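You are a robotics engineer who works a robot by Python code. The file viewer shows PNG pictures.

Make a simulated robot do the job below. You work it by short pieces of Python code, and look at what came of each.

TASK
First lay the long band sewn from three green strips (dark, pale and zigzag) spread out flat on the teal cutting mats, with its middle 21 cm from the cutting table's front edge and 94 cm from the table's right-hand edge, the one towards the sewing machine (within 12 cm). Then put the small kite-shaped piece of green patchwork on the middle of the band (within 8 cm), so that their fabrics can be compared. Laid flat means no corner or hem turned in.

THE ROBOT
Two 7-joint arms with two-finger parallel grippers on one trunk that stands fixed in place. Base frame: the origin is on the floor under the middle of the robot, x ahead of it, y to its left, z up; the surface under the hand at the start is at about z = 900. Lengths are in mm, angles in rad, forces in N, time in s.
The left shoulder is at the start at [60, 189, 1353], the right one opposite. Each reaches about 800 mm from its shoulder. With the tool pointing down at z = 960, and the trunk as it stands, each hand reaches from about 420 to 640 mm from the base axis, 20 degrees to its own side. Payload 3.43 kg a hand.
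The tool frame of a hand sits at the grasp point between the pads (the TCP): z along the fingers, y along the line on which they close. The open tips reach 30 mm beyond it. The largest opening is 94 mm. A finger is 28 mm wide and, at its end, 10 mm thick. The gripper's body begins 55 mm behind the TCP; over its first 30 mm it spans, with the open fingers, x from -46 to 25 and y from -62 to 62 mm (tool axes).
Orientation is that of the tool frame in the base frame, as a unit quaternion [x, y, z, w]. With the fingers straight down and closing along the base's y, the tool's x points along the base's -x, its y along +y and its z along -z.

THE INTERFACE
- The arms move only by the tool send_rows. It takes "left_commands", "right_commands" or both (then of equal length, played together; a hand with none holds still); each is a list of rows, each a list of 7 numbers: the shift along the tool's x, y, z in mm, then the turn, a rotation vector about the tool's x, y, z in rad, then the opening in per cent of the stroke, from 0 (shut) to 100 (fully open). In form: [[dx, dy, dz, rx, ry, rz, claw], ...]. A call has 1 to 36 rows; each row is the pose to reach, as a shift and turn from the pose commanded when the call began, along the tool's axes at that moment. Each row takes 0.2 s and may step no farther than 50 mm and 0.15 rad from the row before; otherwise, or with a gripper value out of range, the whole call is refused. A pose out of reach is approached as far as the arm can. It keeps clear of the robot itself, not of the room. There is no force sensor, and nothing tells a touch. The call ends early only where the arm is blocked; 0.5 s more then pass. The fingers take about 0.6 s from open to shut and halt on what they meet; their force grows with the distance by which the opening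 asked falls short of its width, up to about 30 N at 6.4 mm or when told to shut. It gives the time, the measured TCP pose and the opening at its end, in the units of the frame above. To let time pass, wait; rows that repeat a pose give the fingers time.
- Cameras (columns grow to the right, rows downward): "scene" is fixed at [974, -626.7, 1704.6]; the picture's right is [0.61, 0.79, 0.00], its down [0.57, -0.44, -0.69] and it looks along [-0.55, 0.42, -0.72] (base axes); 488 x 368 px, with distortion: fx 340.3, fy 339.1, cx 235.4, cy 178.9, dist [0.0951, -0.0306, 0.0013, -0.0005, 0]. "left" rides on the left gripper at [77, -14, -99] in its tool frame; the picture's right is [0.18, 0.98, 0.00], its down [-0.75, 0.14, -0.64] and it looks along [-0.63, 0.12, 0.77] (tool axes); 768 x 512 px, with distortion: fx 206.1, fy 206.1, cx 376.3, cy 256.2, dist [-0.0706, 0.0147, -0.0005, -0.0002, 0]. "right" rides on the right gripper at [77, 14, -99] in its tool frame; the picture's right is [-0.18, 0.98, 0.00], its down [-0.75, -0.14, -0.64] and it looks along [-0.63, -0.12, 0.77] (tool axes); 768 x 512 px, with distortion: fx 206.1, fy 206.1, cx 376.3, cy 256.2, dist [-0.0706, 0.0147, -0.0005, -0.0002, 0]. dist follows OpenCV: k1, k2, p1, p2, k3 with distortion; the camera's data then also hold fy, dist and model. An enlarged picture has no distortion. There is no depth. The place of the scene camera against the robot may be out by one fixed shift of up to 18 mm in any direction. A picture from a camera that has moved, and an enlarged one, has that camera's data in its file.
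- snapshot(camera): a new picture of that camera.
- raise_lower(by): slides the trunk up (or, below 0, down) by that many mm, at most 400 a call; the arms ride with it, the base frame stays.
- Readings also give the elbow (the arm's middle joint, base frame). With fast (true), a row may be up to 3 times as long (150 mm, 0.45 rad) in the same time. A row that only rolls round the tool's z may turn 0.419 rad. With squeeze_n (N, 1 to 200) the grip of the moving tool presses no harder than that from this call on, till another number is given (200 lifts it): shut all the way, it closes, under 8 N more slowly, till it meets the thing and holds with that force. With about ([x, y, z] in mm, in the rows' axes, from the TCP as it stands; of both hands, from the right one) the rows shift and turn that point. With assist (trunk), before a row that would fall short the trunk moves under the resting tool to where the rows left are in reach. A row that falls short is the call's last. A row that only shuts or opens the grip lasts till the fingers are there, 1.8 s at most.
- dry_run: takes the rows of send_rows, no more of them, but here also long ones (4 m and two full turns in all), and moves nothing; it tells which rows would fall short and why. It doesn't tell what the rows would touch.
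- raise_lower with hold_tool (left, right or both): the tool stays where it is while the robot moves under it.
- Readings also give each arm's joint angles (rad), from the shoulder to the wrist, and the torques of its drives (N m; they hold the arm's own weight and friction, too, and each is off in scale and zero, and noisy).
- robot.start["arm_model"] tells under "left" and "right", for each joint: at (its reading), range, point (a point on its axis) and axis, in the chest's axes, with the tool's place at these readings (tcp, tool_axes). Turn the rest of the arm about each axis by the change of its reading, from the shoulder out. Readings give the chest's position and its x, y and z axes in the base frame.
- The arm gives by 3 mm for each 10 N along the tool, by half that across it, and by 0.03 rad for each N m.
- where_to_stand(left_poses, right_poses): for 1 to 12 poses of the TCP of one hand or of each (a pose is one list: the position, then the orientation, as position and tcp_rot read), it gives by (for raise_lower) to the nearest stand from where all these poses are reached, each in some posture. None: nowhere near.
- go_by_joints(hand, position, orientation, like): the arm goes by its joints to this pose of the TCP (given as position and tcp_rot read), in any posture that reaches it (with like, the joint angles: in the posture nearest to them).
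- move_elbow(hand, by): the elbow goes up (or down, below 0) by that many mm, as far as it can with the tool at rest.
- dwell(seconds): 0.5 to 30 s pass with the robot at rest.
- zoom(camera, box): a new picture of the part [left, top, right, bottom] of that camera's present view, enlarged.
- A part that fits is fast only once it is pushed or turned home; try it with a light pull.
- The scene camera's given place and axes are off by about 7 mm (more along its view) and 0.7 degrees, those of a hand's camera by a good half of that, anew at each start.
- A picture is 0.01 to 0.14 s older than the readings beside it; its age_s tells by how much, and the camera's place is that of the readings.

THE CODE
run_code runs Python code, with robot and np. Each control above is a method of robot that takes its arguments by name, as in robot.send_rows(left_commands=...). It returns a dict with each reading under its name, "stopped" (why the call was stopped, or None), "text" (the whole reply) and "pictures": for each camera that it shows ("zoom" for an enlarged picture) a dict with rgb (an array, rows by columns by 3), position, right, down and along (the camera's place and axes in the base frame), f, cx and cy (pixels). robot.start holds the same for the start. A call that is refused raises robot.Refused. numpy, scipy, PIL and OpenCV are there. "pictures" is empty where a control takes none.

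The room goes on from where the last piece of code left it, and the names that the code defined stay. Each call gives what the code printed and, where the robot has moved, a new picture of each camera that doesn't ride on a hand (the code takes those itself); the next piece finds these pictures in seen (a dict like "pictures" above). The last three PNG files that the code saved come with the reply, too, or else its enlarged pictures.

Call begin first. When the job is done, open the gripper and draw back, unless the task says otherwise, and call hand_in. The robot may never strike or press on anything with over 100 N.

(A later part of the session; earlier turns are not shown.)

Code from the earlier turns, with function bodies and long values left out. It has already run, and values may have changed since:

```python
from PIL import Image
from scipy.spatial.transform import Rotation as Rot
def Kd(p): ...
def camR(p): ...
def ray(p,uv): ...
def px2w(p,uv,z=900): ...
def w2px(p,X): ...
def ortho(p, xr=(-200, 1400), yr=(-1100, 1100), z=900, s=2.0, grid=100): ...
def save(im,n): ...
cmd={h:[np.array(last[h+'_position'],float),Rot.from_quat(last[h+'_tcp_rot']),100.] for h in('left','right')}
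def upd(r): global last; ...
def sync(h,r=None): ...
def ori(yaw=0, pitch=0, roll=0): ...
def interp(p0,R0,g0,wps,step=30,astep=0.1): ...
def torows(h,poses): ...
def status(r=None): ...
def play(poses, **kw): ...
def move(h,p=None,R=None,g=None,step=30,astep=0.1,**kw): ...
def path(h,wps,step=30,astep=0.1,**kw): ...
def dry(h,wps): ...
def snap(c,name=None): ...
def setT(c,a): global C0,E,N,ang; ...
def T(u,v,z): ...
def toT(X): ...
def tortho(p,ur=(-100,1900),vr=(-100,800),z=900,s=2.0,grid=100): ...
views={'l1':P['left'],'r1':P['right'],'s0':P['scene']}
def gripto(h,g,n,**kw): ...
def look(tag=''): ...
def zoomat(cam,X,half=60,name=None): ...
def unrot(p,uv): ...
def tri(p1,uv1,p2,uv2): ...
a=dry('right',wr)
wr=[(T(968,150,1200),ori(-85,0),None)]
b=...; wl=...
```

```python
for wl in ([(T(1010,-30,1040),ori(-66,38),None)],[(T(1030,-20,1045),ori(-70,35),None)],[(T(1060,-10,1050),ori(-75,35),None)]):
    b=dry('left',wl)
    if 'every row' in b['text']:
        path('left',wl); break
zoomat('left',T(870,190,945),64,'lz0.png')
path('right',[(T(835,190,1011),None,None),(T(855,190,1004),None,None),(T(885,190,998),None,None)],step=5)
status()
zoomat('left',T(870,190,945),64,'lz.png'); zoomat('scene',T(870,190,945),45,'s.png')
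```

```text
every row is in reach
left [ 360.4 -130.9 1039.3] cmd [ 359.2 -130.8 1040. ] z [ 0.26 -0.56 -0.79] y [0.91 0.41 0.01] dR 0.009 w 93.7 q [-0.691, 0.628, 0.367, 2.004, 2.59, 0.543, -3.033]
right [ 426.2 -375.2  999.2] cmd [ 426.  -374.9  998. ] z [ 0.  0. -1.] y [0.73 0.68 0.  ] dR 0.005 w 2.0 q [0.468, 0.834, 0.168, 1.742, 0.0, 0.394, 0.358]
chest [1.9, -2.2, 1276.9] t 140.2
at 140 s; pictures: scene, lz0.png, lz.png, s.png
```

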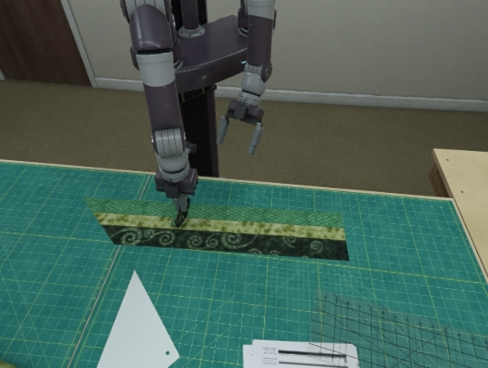

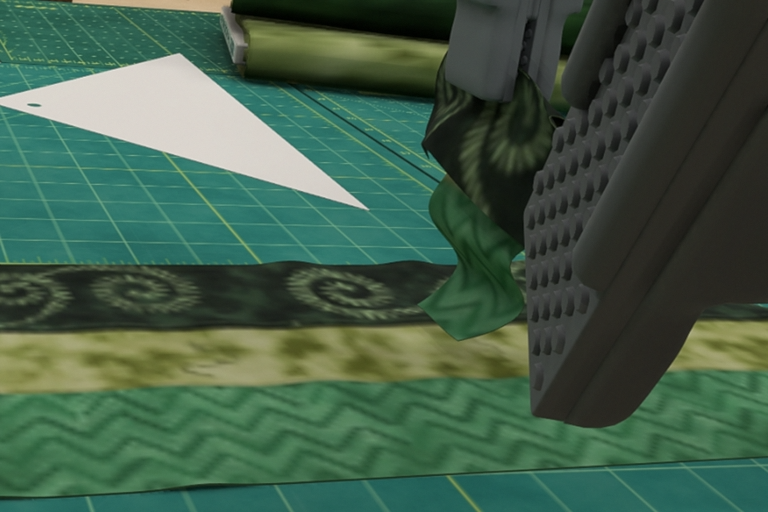

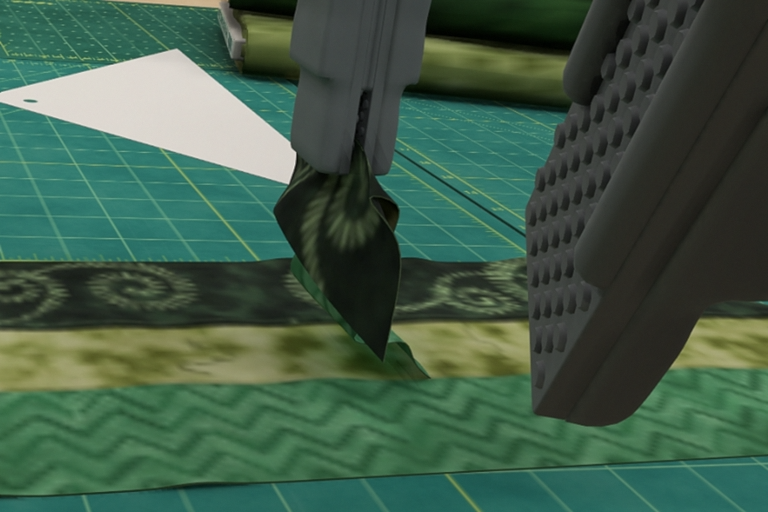

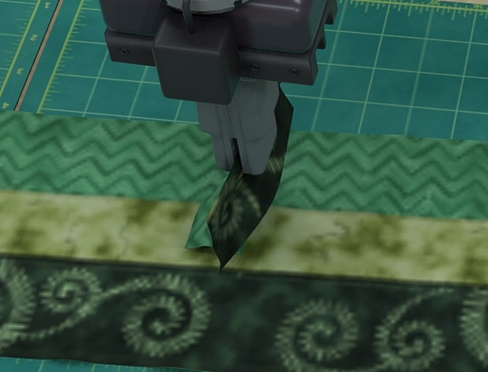

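```python
def lean(deg,yaw=-47):
    R=ori(yaw); y=R.apply([0,1,0]); ax=np.cross([0,0,-1],y)
    return Rot.from_rotvec(ax*np.radians(deg))*R
def tip(u,v,z,R): return T(u,v,z)-30*R.apply([0,0,1])
R1=lean(15);R2=lean(35); print(R2.apply([0,0,1]),E)
w=[(tip(915,190,962,R1),R1,None),(tip(950,190,948,R2),R2,None)]
a=dry('right',w+[(tip(1000,190,915,R2),R2,None)])
if 'every row' in a['text']:
    path('right',w,step=6,astep=0.05); status()
    zoomat('left',T(920,190,935),64,'lz.png'); zoomat('scene',T(920,190,935),45,'s.png'); snap('right','r.png')
```

```text
[ 0.41948725  0.39117819 -0.81915204] [0.70833984 0.70587157]
every row is in reach
left [ 360.3 -131.1 1039.3] cmd [ 359.2 -130.8 1040. ] z [ 0.26 -0.56 -0.79] y [0.91 0.41 0.01] dR 0.009 w 93.7 q [-0.691, 0.628, 0.367, 2.004, 2.59, 0.543, -3.033]
right [ 457.5 -339.2  972.7] cmd [ 459.5 -340.7  972.6] z [ 0.42  0.39 -0.82] y [0.6  0.56 0.58] dR 0.004 w 2.0 q [0.637, 0.785, 0.569, 1.496, 1.339, 0.62, -1.066]
chest [1.7, -2.6, 1276.9] t 143.4
at 144 s; pictures: scene, lz.png, s.png, r.png
```

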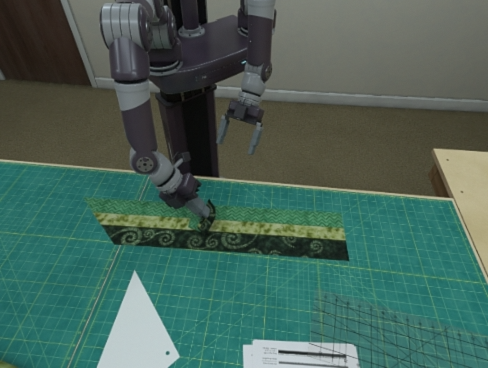

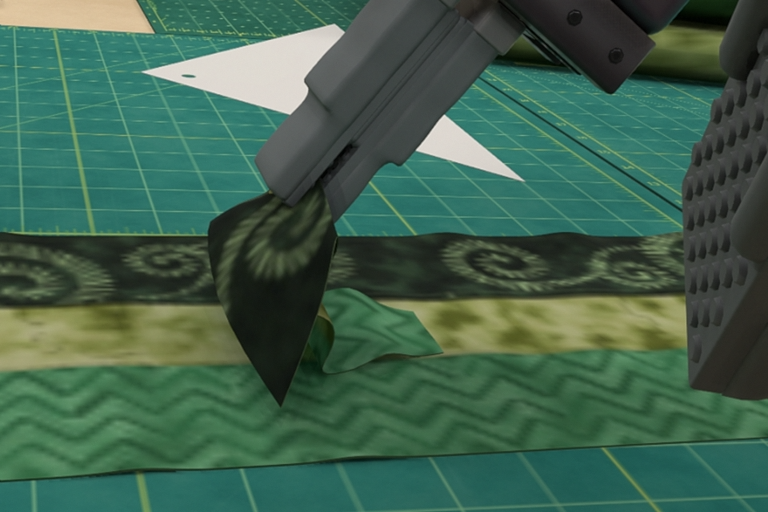

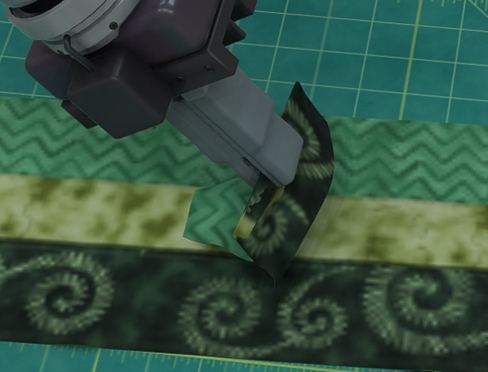

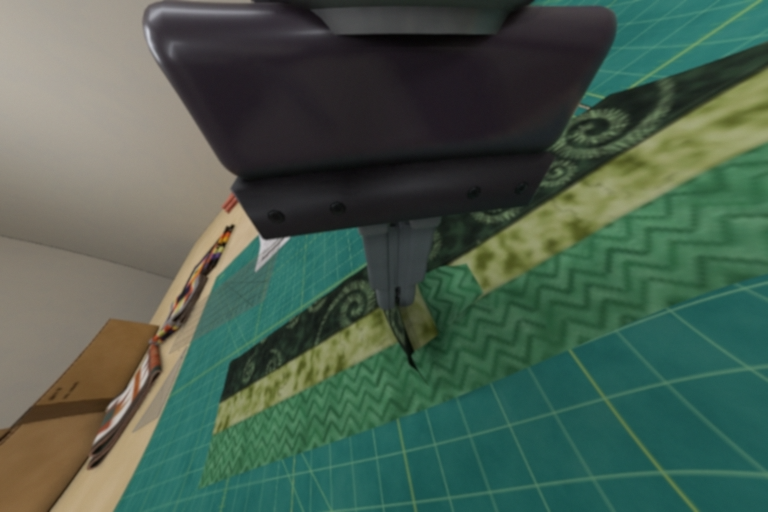

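```python
path('right',[(tip(978,190,950,R2),R2,None)],step=6)
zoomat('left',T(950,190,925),64,'lz0.png')
path('right',[(tip(974,190,942,R2),R2,None),(tip(958,190,932,R2),R2,None)],step=4); status()
zoomat('left',T(950,190,925),64,'lz.png'); zoomat('scene',T(950,190,925),45,'s.png')
```

```text
left [ 360.3 -131.1 1039.3] cmd [ 359.2 -130.8 1040. ] z [ 0.26 -0.56 -0.79] y [0.91 0.41 0.01] dR 0.007 w 93.7 q [-0.691, 0.628, 0.367, 2.004, 2.59, 0.543, -3.033]
right [ 464.5 -334.3  958.5] cmd [ 465.1 -335.1  956.6] z [ 0.42  0.39 -0.82] y [0.6  0.56 0.58] dR 0.004 w 2.0 q [0.614, 0.829, 0.583, 1.447, 1.37, 0.613, -1.08]
chest [1.7, -2.6, 1276.9] t 146.9
at 147 s; pictures: scene, lz0.png, lz.png, s.png
```

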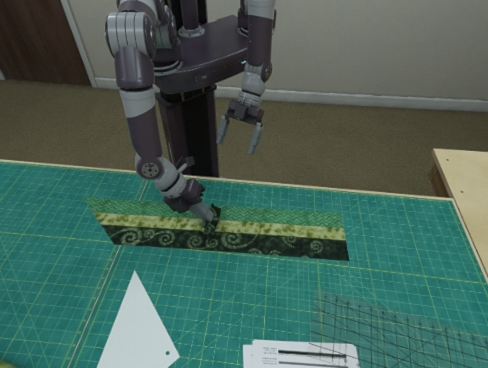

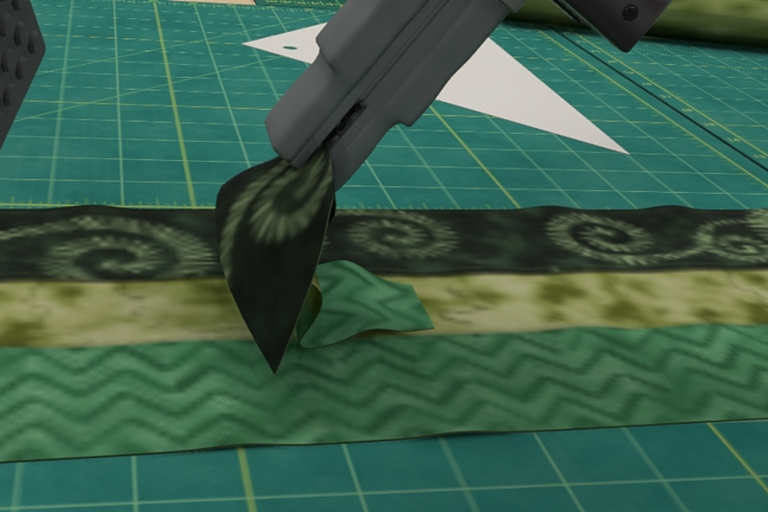

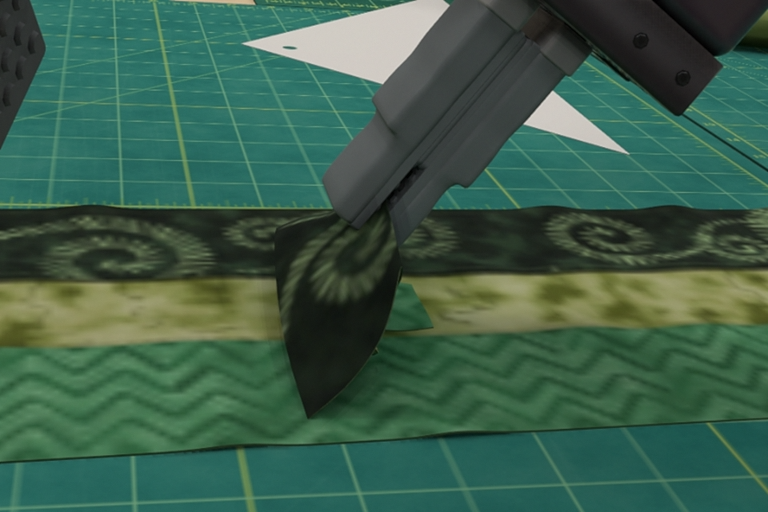

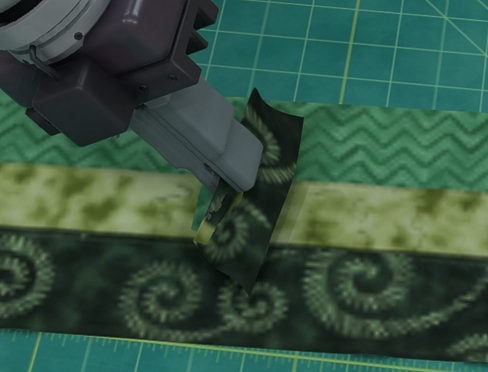

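```python
path('right',[(tip(957,190,924,R2),R2,None)],step=3)
zoomat('left',T(950,190,920),64,'lz0.png')
r=gripto('right',14,4)
p,R,g=cmd['right']
move('right',p-35*R.apply([0,0,1]),step=5)
move('right',T(955,170,1010),ori(-47),step=15,astep=0.08); gripto('right',100,3); status()
zoomat('left',T(950,190,915),64,'lz.png'); zC=zoomat('right',T(955,190,908),100,'c.png')
```

```text
left [ 360.4 -131.1 1039.3] cmd [ 359.2 -130.8 1040. ] z [ 0.26 -0.56 -0.79] y [0.91 0.41 0.01] dR 0.007 w 93.7 q [-0.693, 0.628, 0.367, 2.004, 2.592, 0.543, -3.033]
right [ 459.5 -309.9 1011.1] cmd [ 461.5 -311.3 1010. ] z [-0. -0. -1.] y [ 0.73  0.69 -0.  ] dR 0.006 w 93.9 q [0.291, 0.846, 0.112, 1.74, -0.003, 0.443, 0.527]
chest [2.0, -2.0, 1276.9] t 154.2
at 154 s; pictures: scene, lz0.png, lz.png, c.png
```

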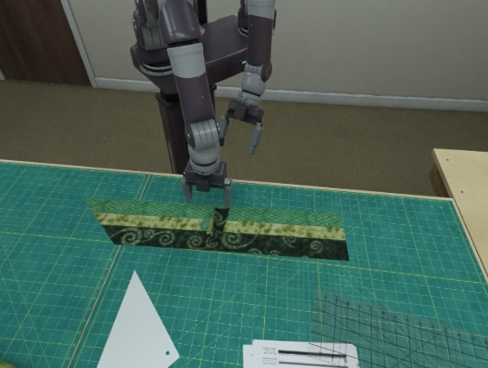

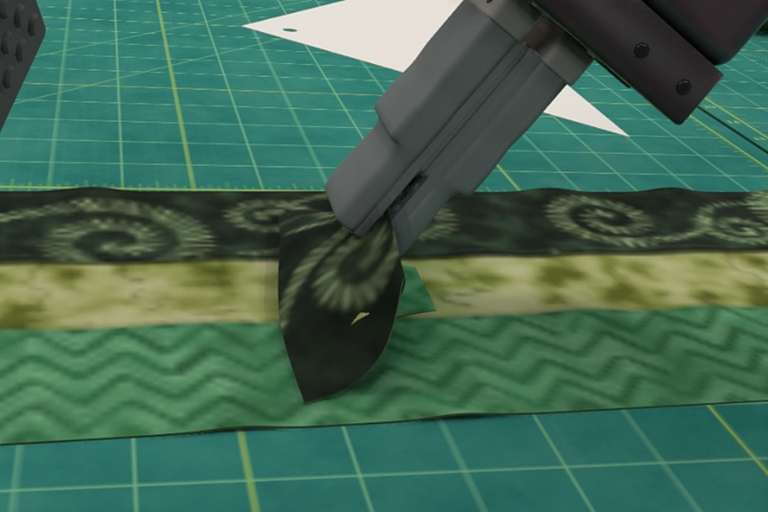

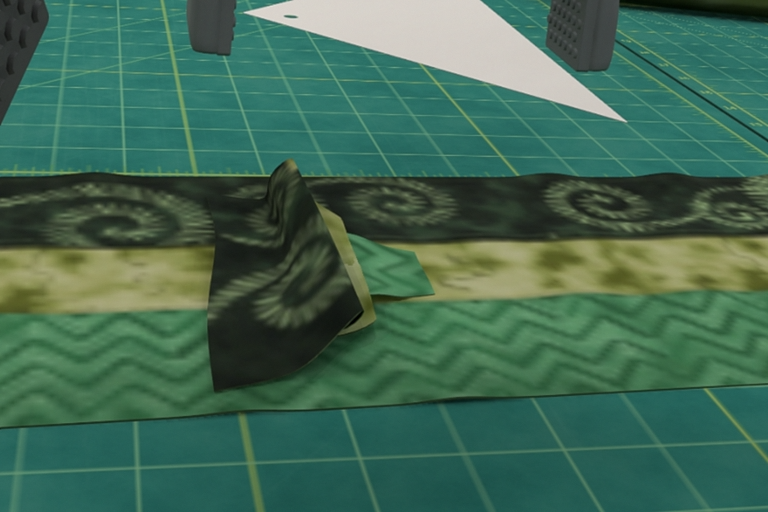

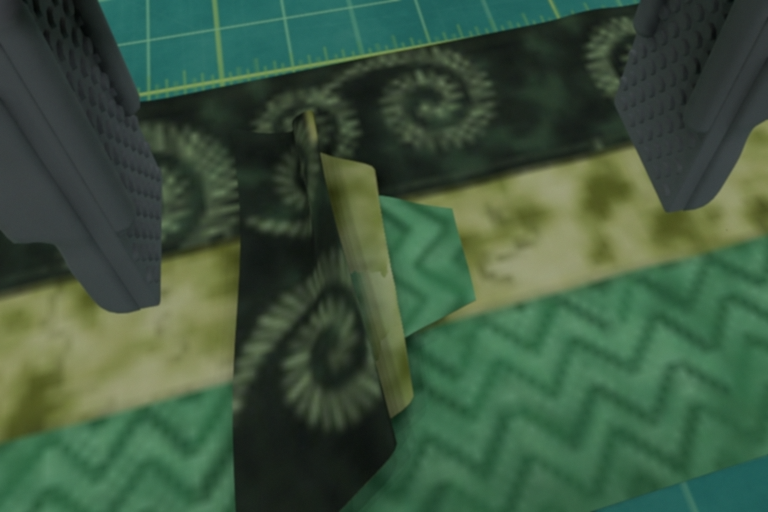

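```python
zC=zoomat('right',T(962,182,904),130,'c.png')
save(tortho(zC,ur=(890,1040),vr=(100,280),z=903,s=0.2,grid=10),'co.png')
zoomat('scene',T(962,190,908),34,'s.png')
```

```text
at 154 s; pictures: c.png, co.png, s.png
```

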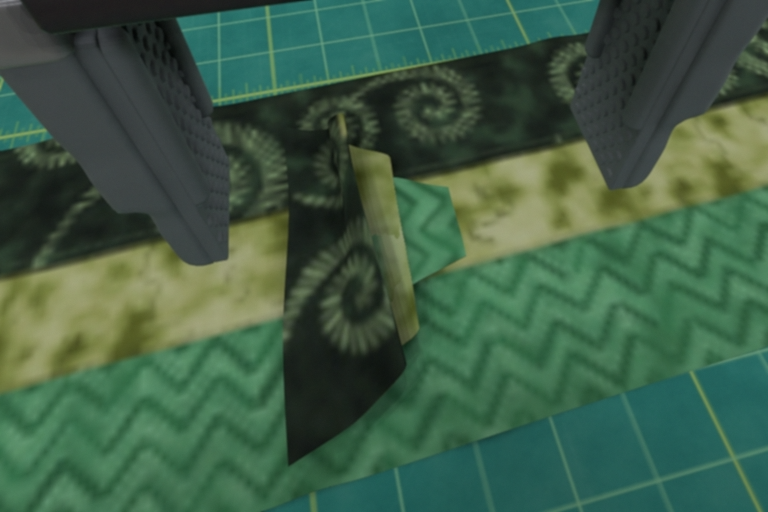

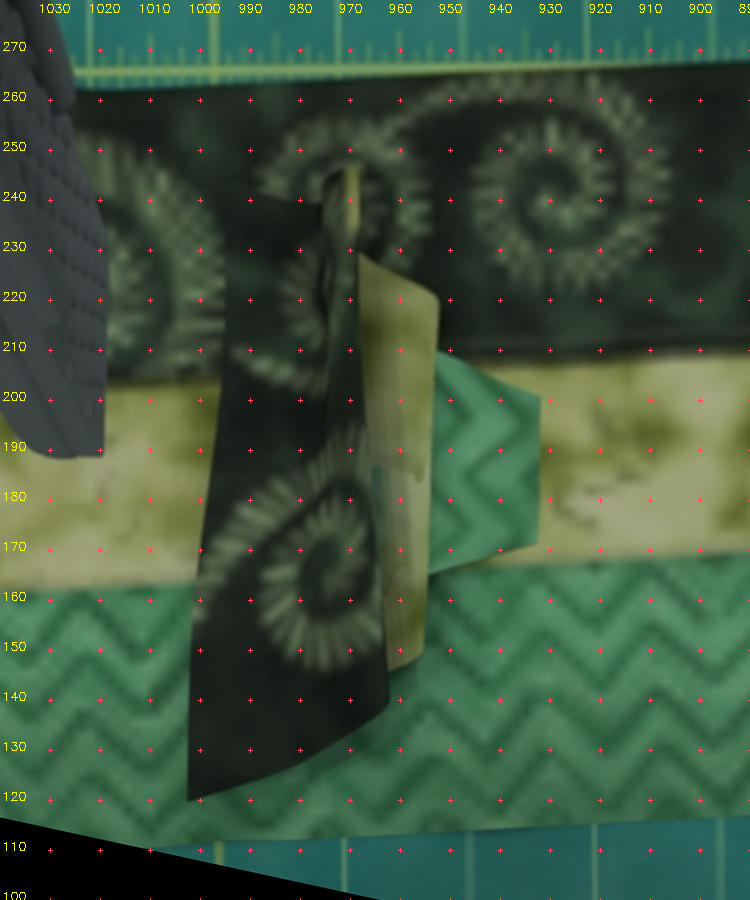

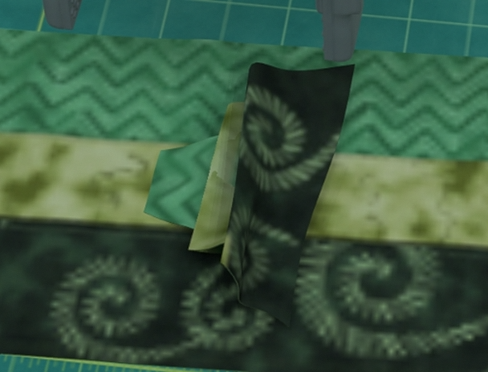

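```python
sc=np.array([965.,186.])
path('right',[(T(*sc,975),ori(-46),36),(T(*sc,950),None,None)],step=10)
zoomat('right',T(*sc,904),110,'c0.png')
for z in [942,938,936,934,932.5]:
    r=move('right',T(*sc,z),step=4)
    print(z,r['right_position'],r['right_joint torques'],r['right_grip_width'])
zoomat('right',T(*sc,904),110,'c.png'); zoomat('left',T(*sc,915),64,'lz.png')
```

```text
942 [478.9, -314.9, 942.4] [-0.19, -15.5, -7.45, -2.27, -0.01, -0.02, -0.03] 33.8
938 [479.4, -314.9, 938.0] [0.12, -15.38, -7.42, -2.07, 0.05, -0.03, -0.06] 33.8
936 [480.0, -315.6, 935.5] [-0.31, -14.96, -7.35, -2.33, 0.04, -0.02, -0.02] 33.8
934 [479.8, -314.7, 934.3] [-0.09, -15.01, -7.79, -2.49, -0.03, 0.04, -0.01] 33.8
932.5 [480.0, -314.0, 932.3] [-0.38, -14.47, -7.02, -1.97, 0.08, 0.13, -0.03] 33.8
at 159 s; pictures: scene, c0.png, c.png, lz.png
```

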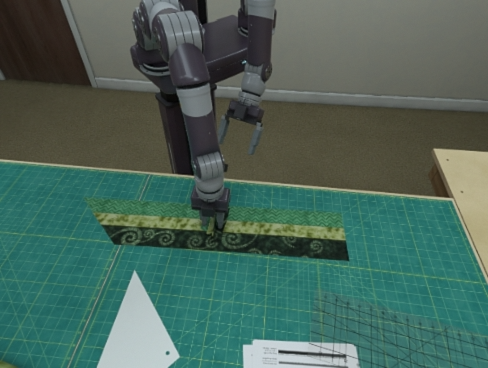

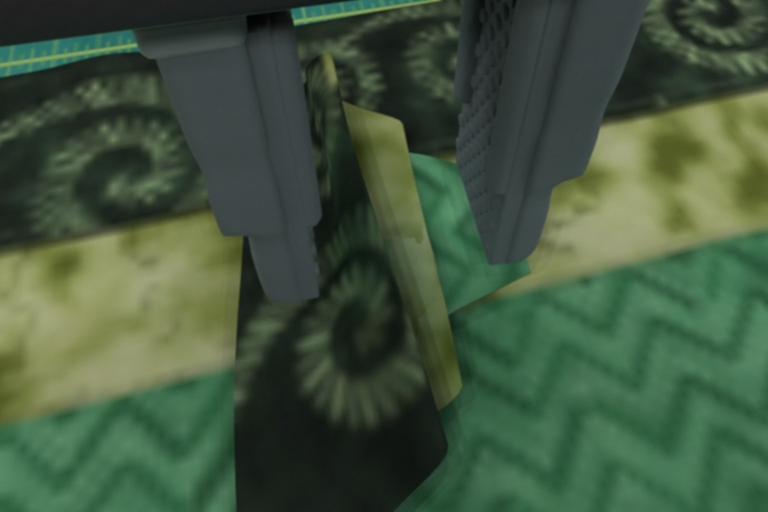

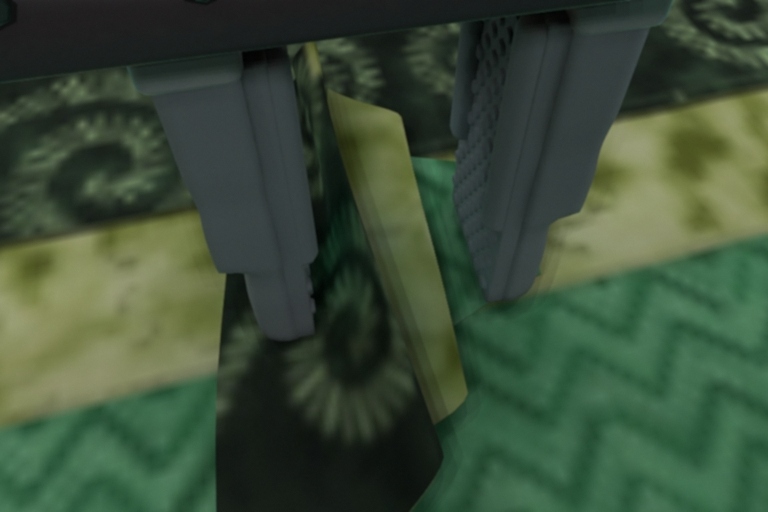

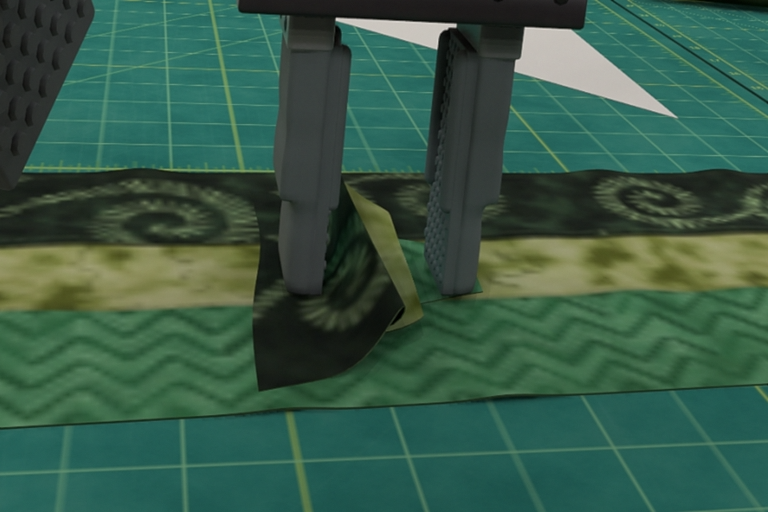

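```python
r=move('right',T(*sc,930.3)); print(r['right_position'],r['right_joint torques'])
r=gripto('right',62,6); print(r['right_position'],r['right_joint torques'],r['right_grip_width'])
zoomat('right',T(*sc,904),130,'c.png'); zoomat('left',T(*sc,915),64,'lz.png')
```

```text
[480.1, -314.2, 932.2] [0.08, -12.42, -6.6, -2.13, 0.04, -0.09, -0.04]
[480.1, -314.1, 932.2] [0.46, -13.03, -6.03, -1.46, -0.04, 0.17, -0.07] 57.9
at 161 s; pictures: scene, c.png, lz.png
```

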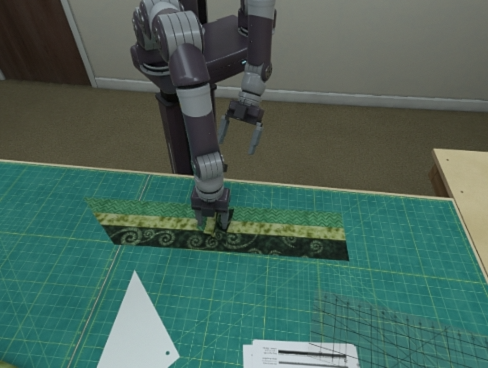

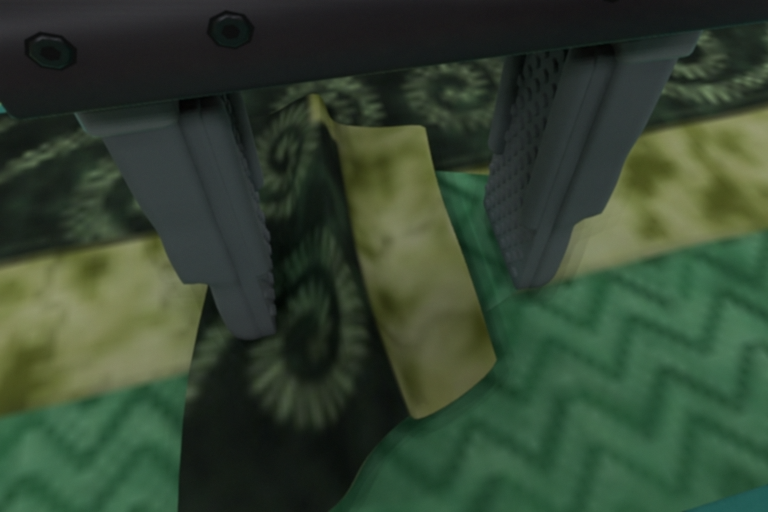

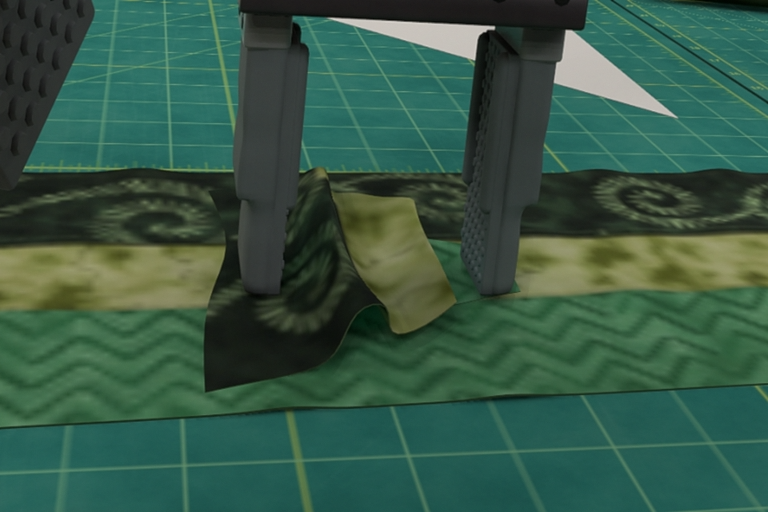

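```python
r=gripto('right',100,9); print(r['right_position'],r['right_joint torques'],r['right_grip_width'])
move('right',T(*sc,945),step=4)
move('right',T(sc[0],175,1010),step=15)
zoomat('left',T(*sc,915),64,'lz.png')
zC=zoomat('right',T(962,182,904),150,'c.png')
save(tortho(zC,ur=(870,1060),vr=(100,280),z=902,s=0.2,grid=10),'co.png')
```

```text
[480.2, -313.9, 932.1] [-0.12, -13.13, -6.07, -1.49, 0.05, 0.04, -0.04] 93.3
at 165 s; pictures: scene, lz.png, c.png, co.png
```

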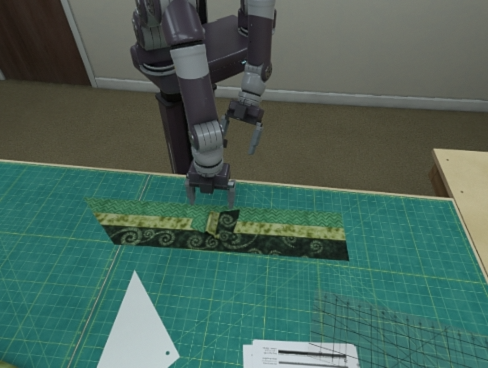

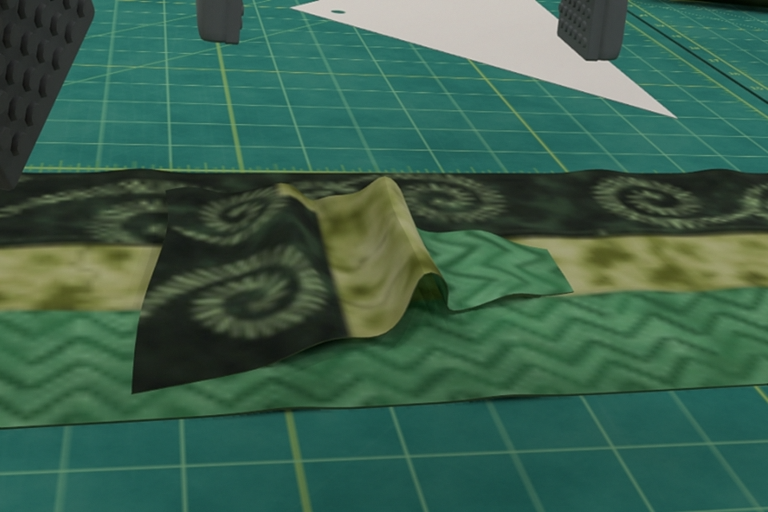

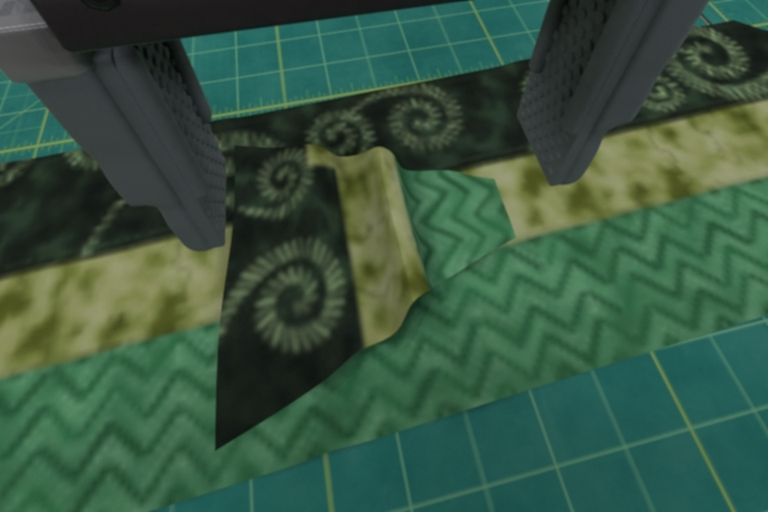

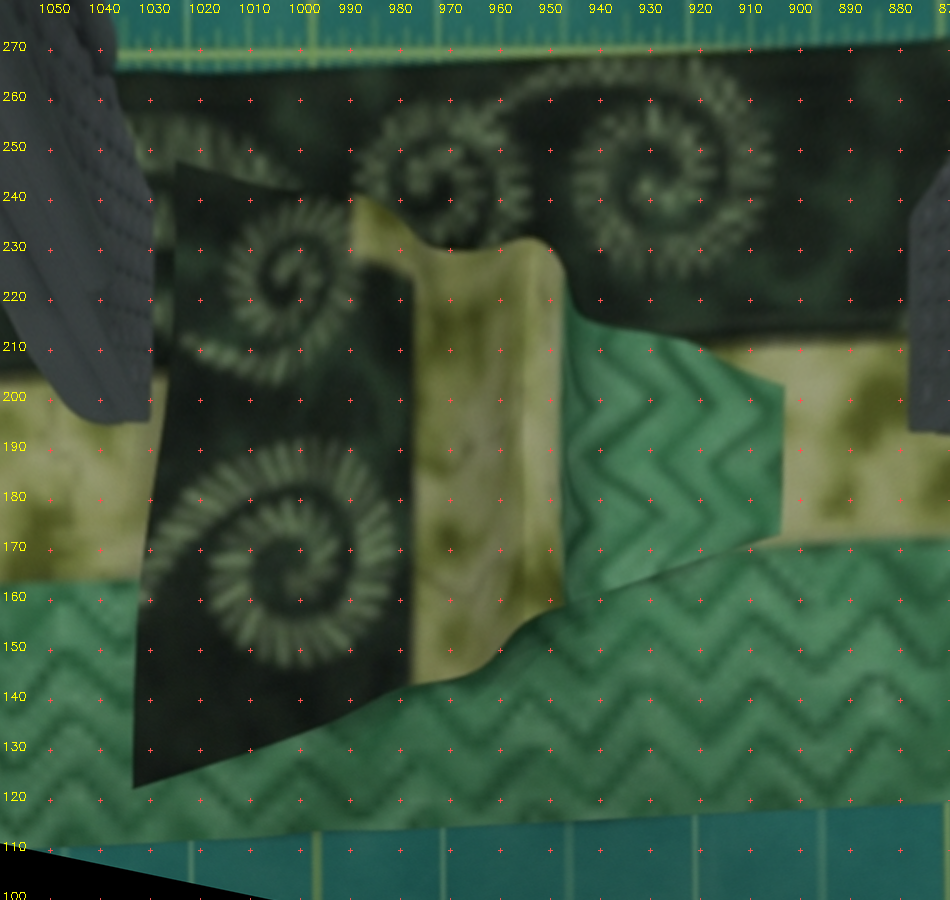

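```python
sc=np.array([960.,187.])
path('right',[(T(*sc,975),ori(-46),60),(T(*sc,945),None,None)],step=10)
for z in [937,933,930.3]:
    r=move('right',T(*sc,z),step=4)
    print(z,r['right_position'],r['right_joint torques'],r['right_grip_width'])
r=gripto('right',88,9); print(r['right_position'],r['right_joint torques'],r['right_grip_width'])
zoomat('right',T(*sc,904),150,'c.png'); zoomat('left',T(*sc,915),64,'lz.png')
```

```text
937 [475.4, -319.3, 938.3] [-0.3, -15.27, -7.53, -2.28, -0.01, -0.04, -0.03] 56.8
933 [476.3, -319.1, 934.2] [-0.08, -14.9, -7.51, -2.21, 0.0, -0.07, -0.02] 56.8
930.3 [476.2, -319.0, 933.8] [0.22, -12.35, -6.46, -2.44, 0.05, -0.15, -0.06] 56.8
[476.0, -317.9, 932.2] [-0.27, -12.89, -6.09, -1.5, -0.01, 0.08, 0.01] 82.4
at 171 s; pictures: scene, c.png, lz.png
```

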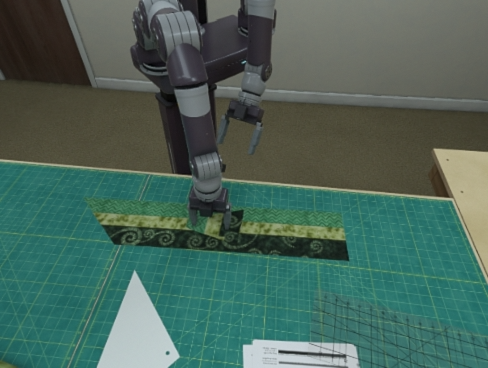

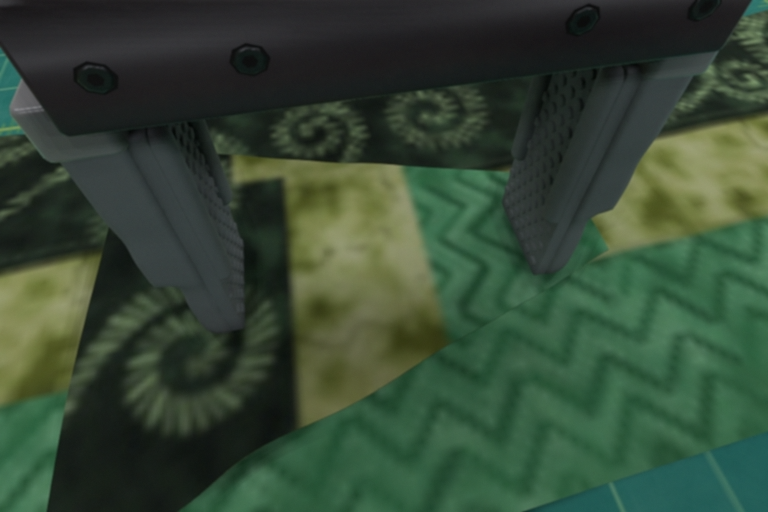

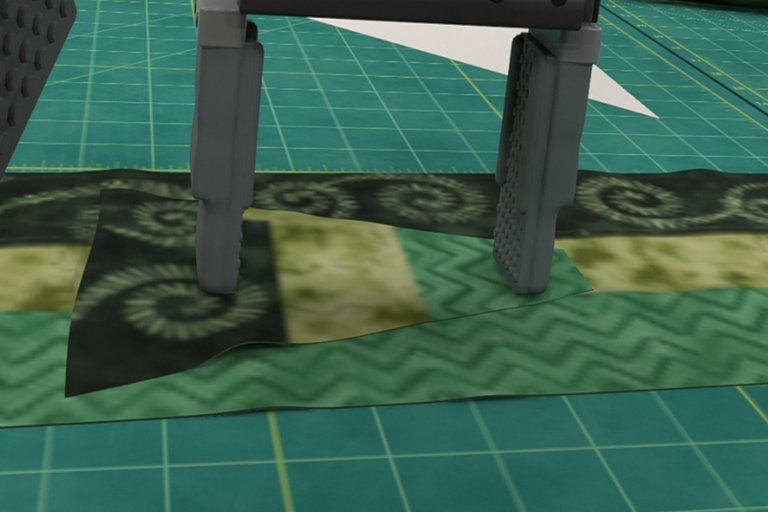

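```python
r=gripto('right',92,2)
move('right',T(*sc,945),step=3)
move('right',T(sc[0],175,1020),g=100,step=15)
zoomat('left',T(*sc,910),75,'lz.png')
zC=zoomat('right',T(965,182,904),160,'c.png')
save(tortho(zC,ur=(860,1070),vr=(100,280),z=901,s=0.2,grid=10),'co.png')
```

```text
at 174 s; pictures: scene, lz.png, c.png, co.png
```

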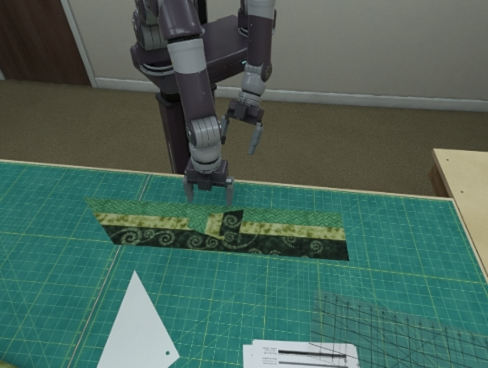

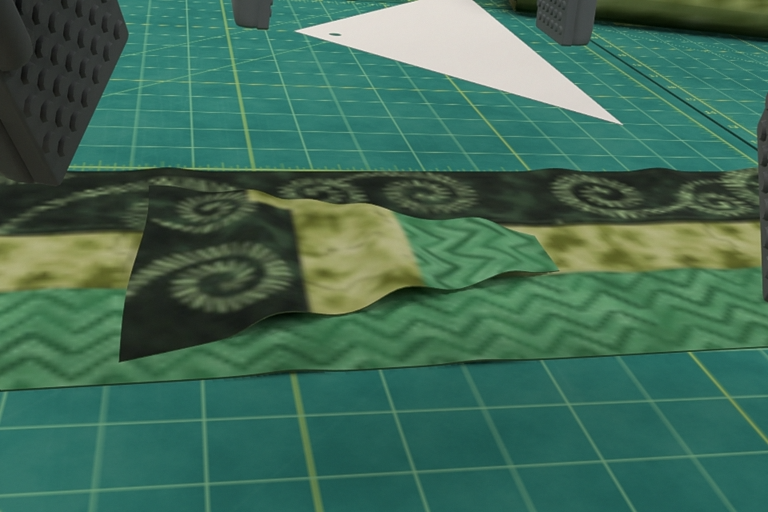

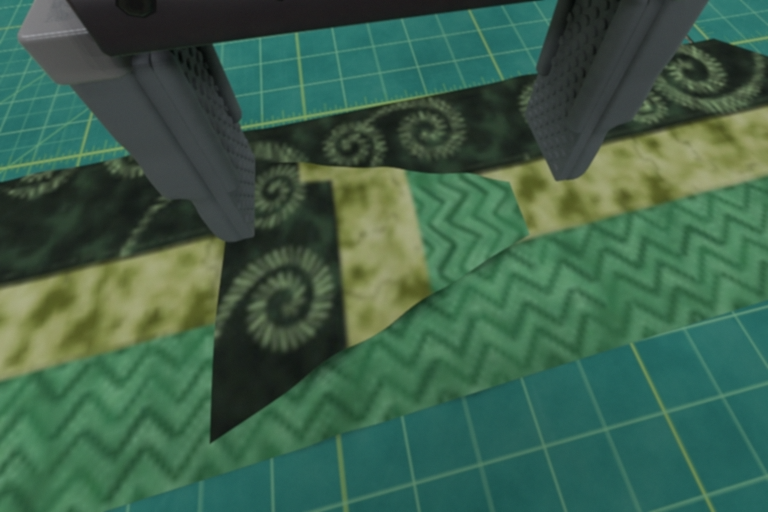

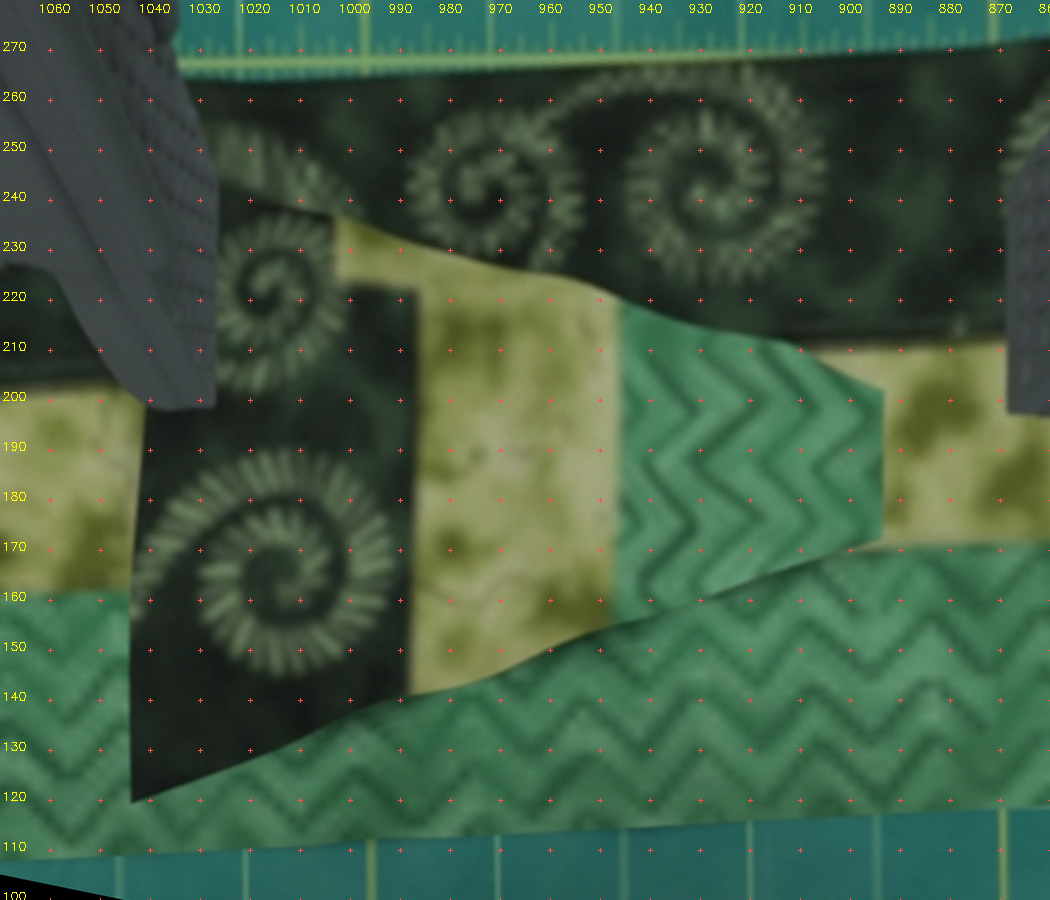

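```python
wl=[(T(1130,-30,1100),ori(-60,20),None),(T(1280,20,1120),ori(-45,0),None)]
b=dry('left',wl)
if 'every row' in b['text']: path('left',wl)
path('right',[(T(900,120,1100),ori(-45),None),(T(660,90,1100),None,None)])
status()
zl=zoomat('left',T(1300,180,901),110,'bl.png')
zr=zoomat('right',T(660,200,901),110,'br.png')
zs=robot.zoom(camera='scene',box=[70,120,370,346])['pictures']['zoom']
save(tortho(zs,ur=(480,1420),vr=(-30,450),z=901,s=0.8),'so.png')
```

```text
left hand would fall short: row 2 (row 2: joint 6 at its end (1 is at the shoulder); short by 22.0 mm and 0.052 rad; the last pose is in reach with the trunk moved by 100.0 mm; with assist the robot looks for a place from which the rows are in reach)
left [ 359.2 -130.5 1039.2] cmd [ 359.2 -130.8 1040. ] z [ 0.26 -0.56 -0.79] y [0.91 0.41 0.01] dR 0.007 w 93.7 q [-0.689, 0.616, 0.412, 1.97, 2.587, 0.543, -3.03]
right [ 195.1 -461.6 1100.3] cmd [ 196.  -462.9 1100. ] z [ 0.01 -0.   -1.  ] y [0.71 0.7  0.  ] dR 0.009 w 93.4 q [1.11, 0.353, 0.22, 2.197, 0.009, 0.365, -0.33]
chest [0.7, -1.7, 1280.8] t 177.5
at 177 s; pictures: scene, bl.png, br.png, so.png
```

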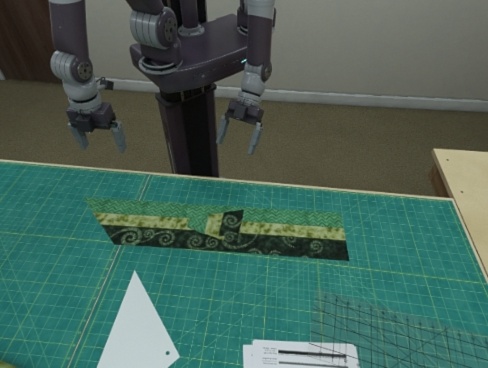

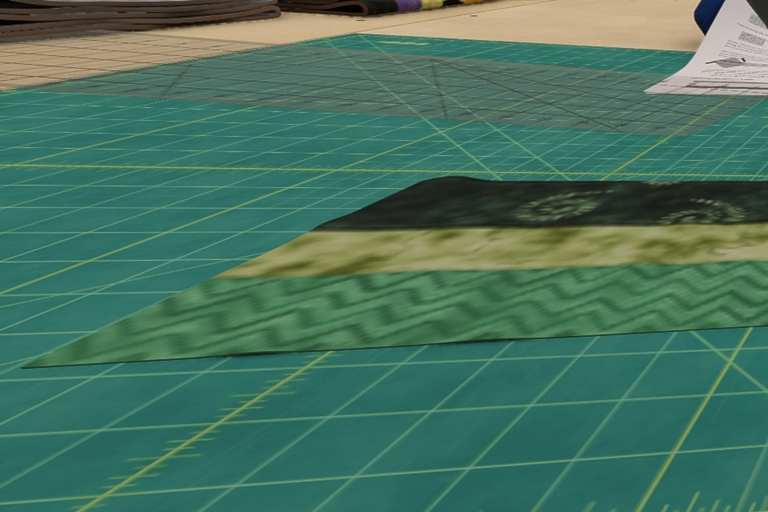

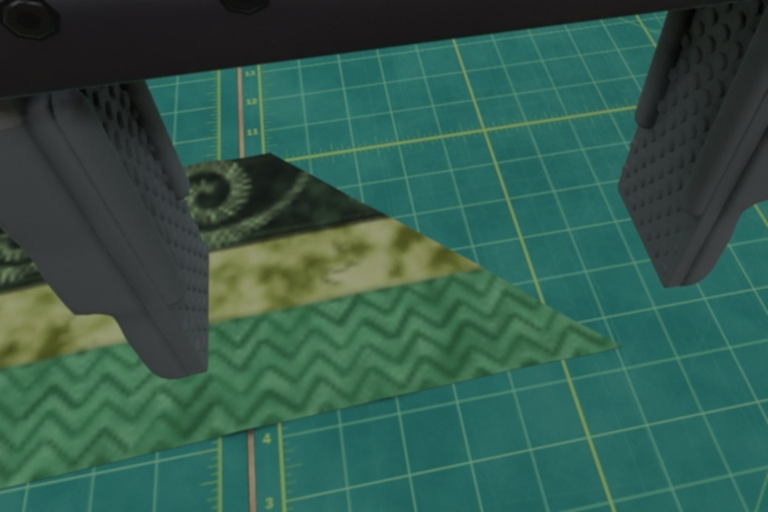

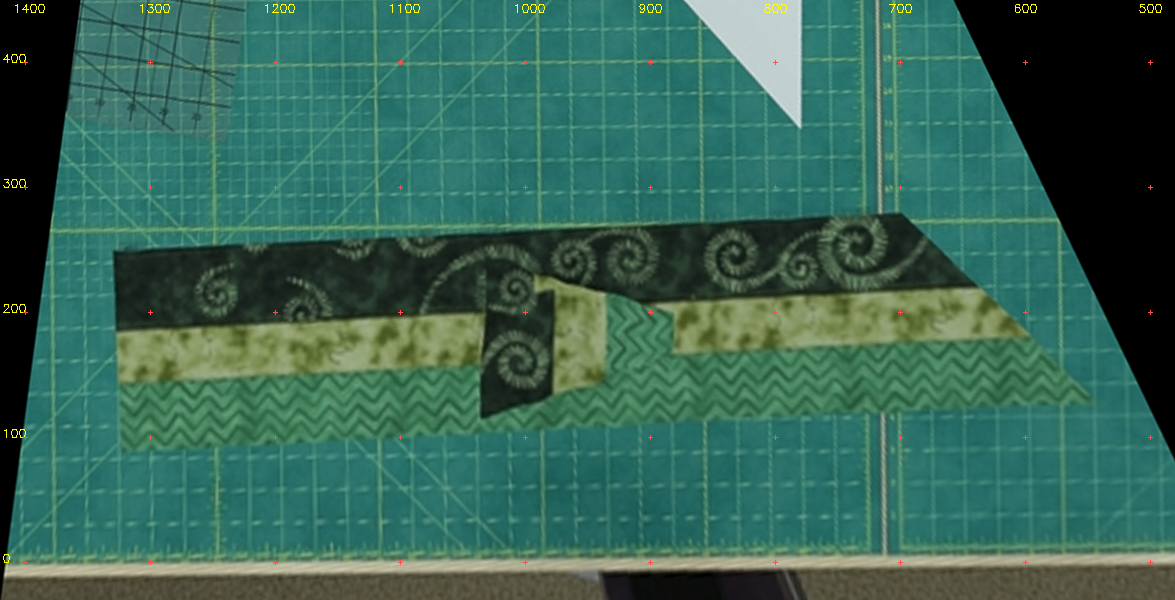

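```python
r=upd(robot.raise_lower(by=110)); sync('left'); sync('right')
r=upd(robot.dwell(seconds=2)); status()
s=snap('scene')
a=views['s0']['rgb']; b=s['rgb']
save(np.array(Image.fromarray(np.concatenate([a,b],1)).resize((1464,552),Image.LANCZOS)),'cmp.png')
def cen(P_):
    P_=np.array(P_,float); x,y=P_.T; x1,y1=np.roll(x,-1),np.roll(y,-1); c=x*y1-x1*y
    return np.array([((x+x1)*c).sum(),((y+y1)*c).sum()])/(3*c.sum())
bd=[toT(px2w(zr,unrot(zr,(622,346)),900))[0],toT(px2w(zr,unrot(zr,(270,153)),900))[0],[1333,254],[1329,100]]
print('band corners',np.round(bd),'middle',cen(bd).round(),'kite',cen([[1044,120],[1039,246],[893,201],[894,172]]).round())
```

```text
left [ 358.3 -129.3 1148.1] cmd [ 359.4 -132.3 1148.6] z [ 0.26 -0.56 -0.79] y [0.91 0.41 0.01] dR 0.003 w 93.7 q [-0.689, 0.599, 0.424, 1.969, 2.58, 0.536, -3.021]
right [ 197.1 -462.4 1209.2] cmd [ 197.3 -462.6 1208.7] z [ 0.   -0.01 -1.  ] y [ 0.71  0.7  -0.  ] dR 0.000 w 93.4 q [1.108, 0.407, 0.11, 2.257, -0.002, 0.363, -0.318]
chest [0.6, -1.9, 1387.4] t 181.3
band corners [[ 561.  129.]
 [ 715.  275.]
 [1333.  254.]
 [1329.  100.]] middle [984. 187.] kite [983. 184.]
at 181 s; pictures: scene, cmp.png
```

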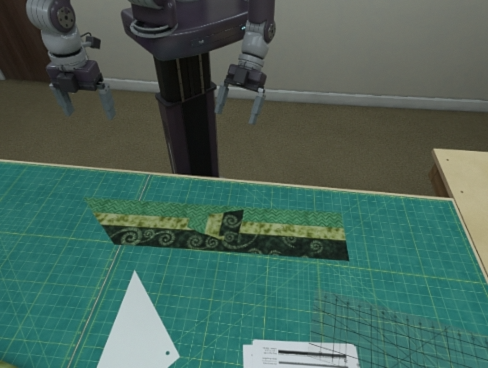

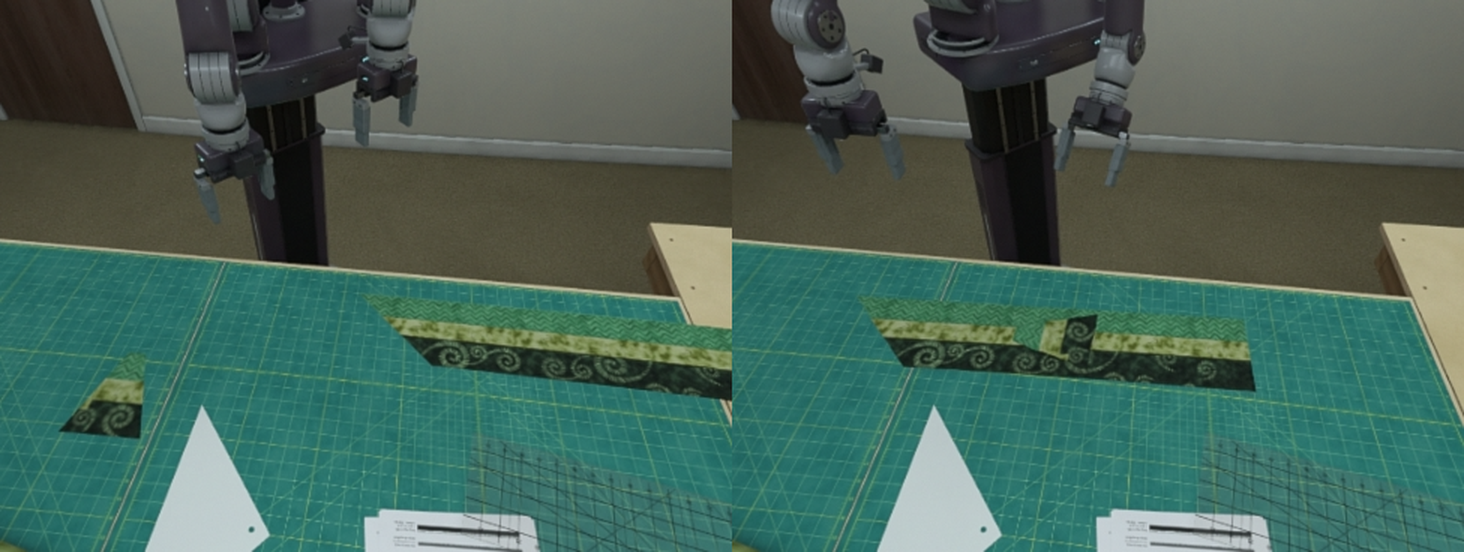

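Request:
hand_in()

```text
Handed in.
```

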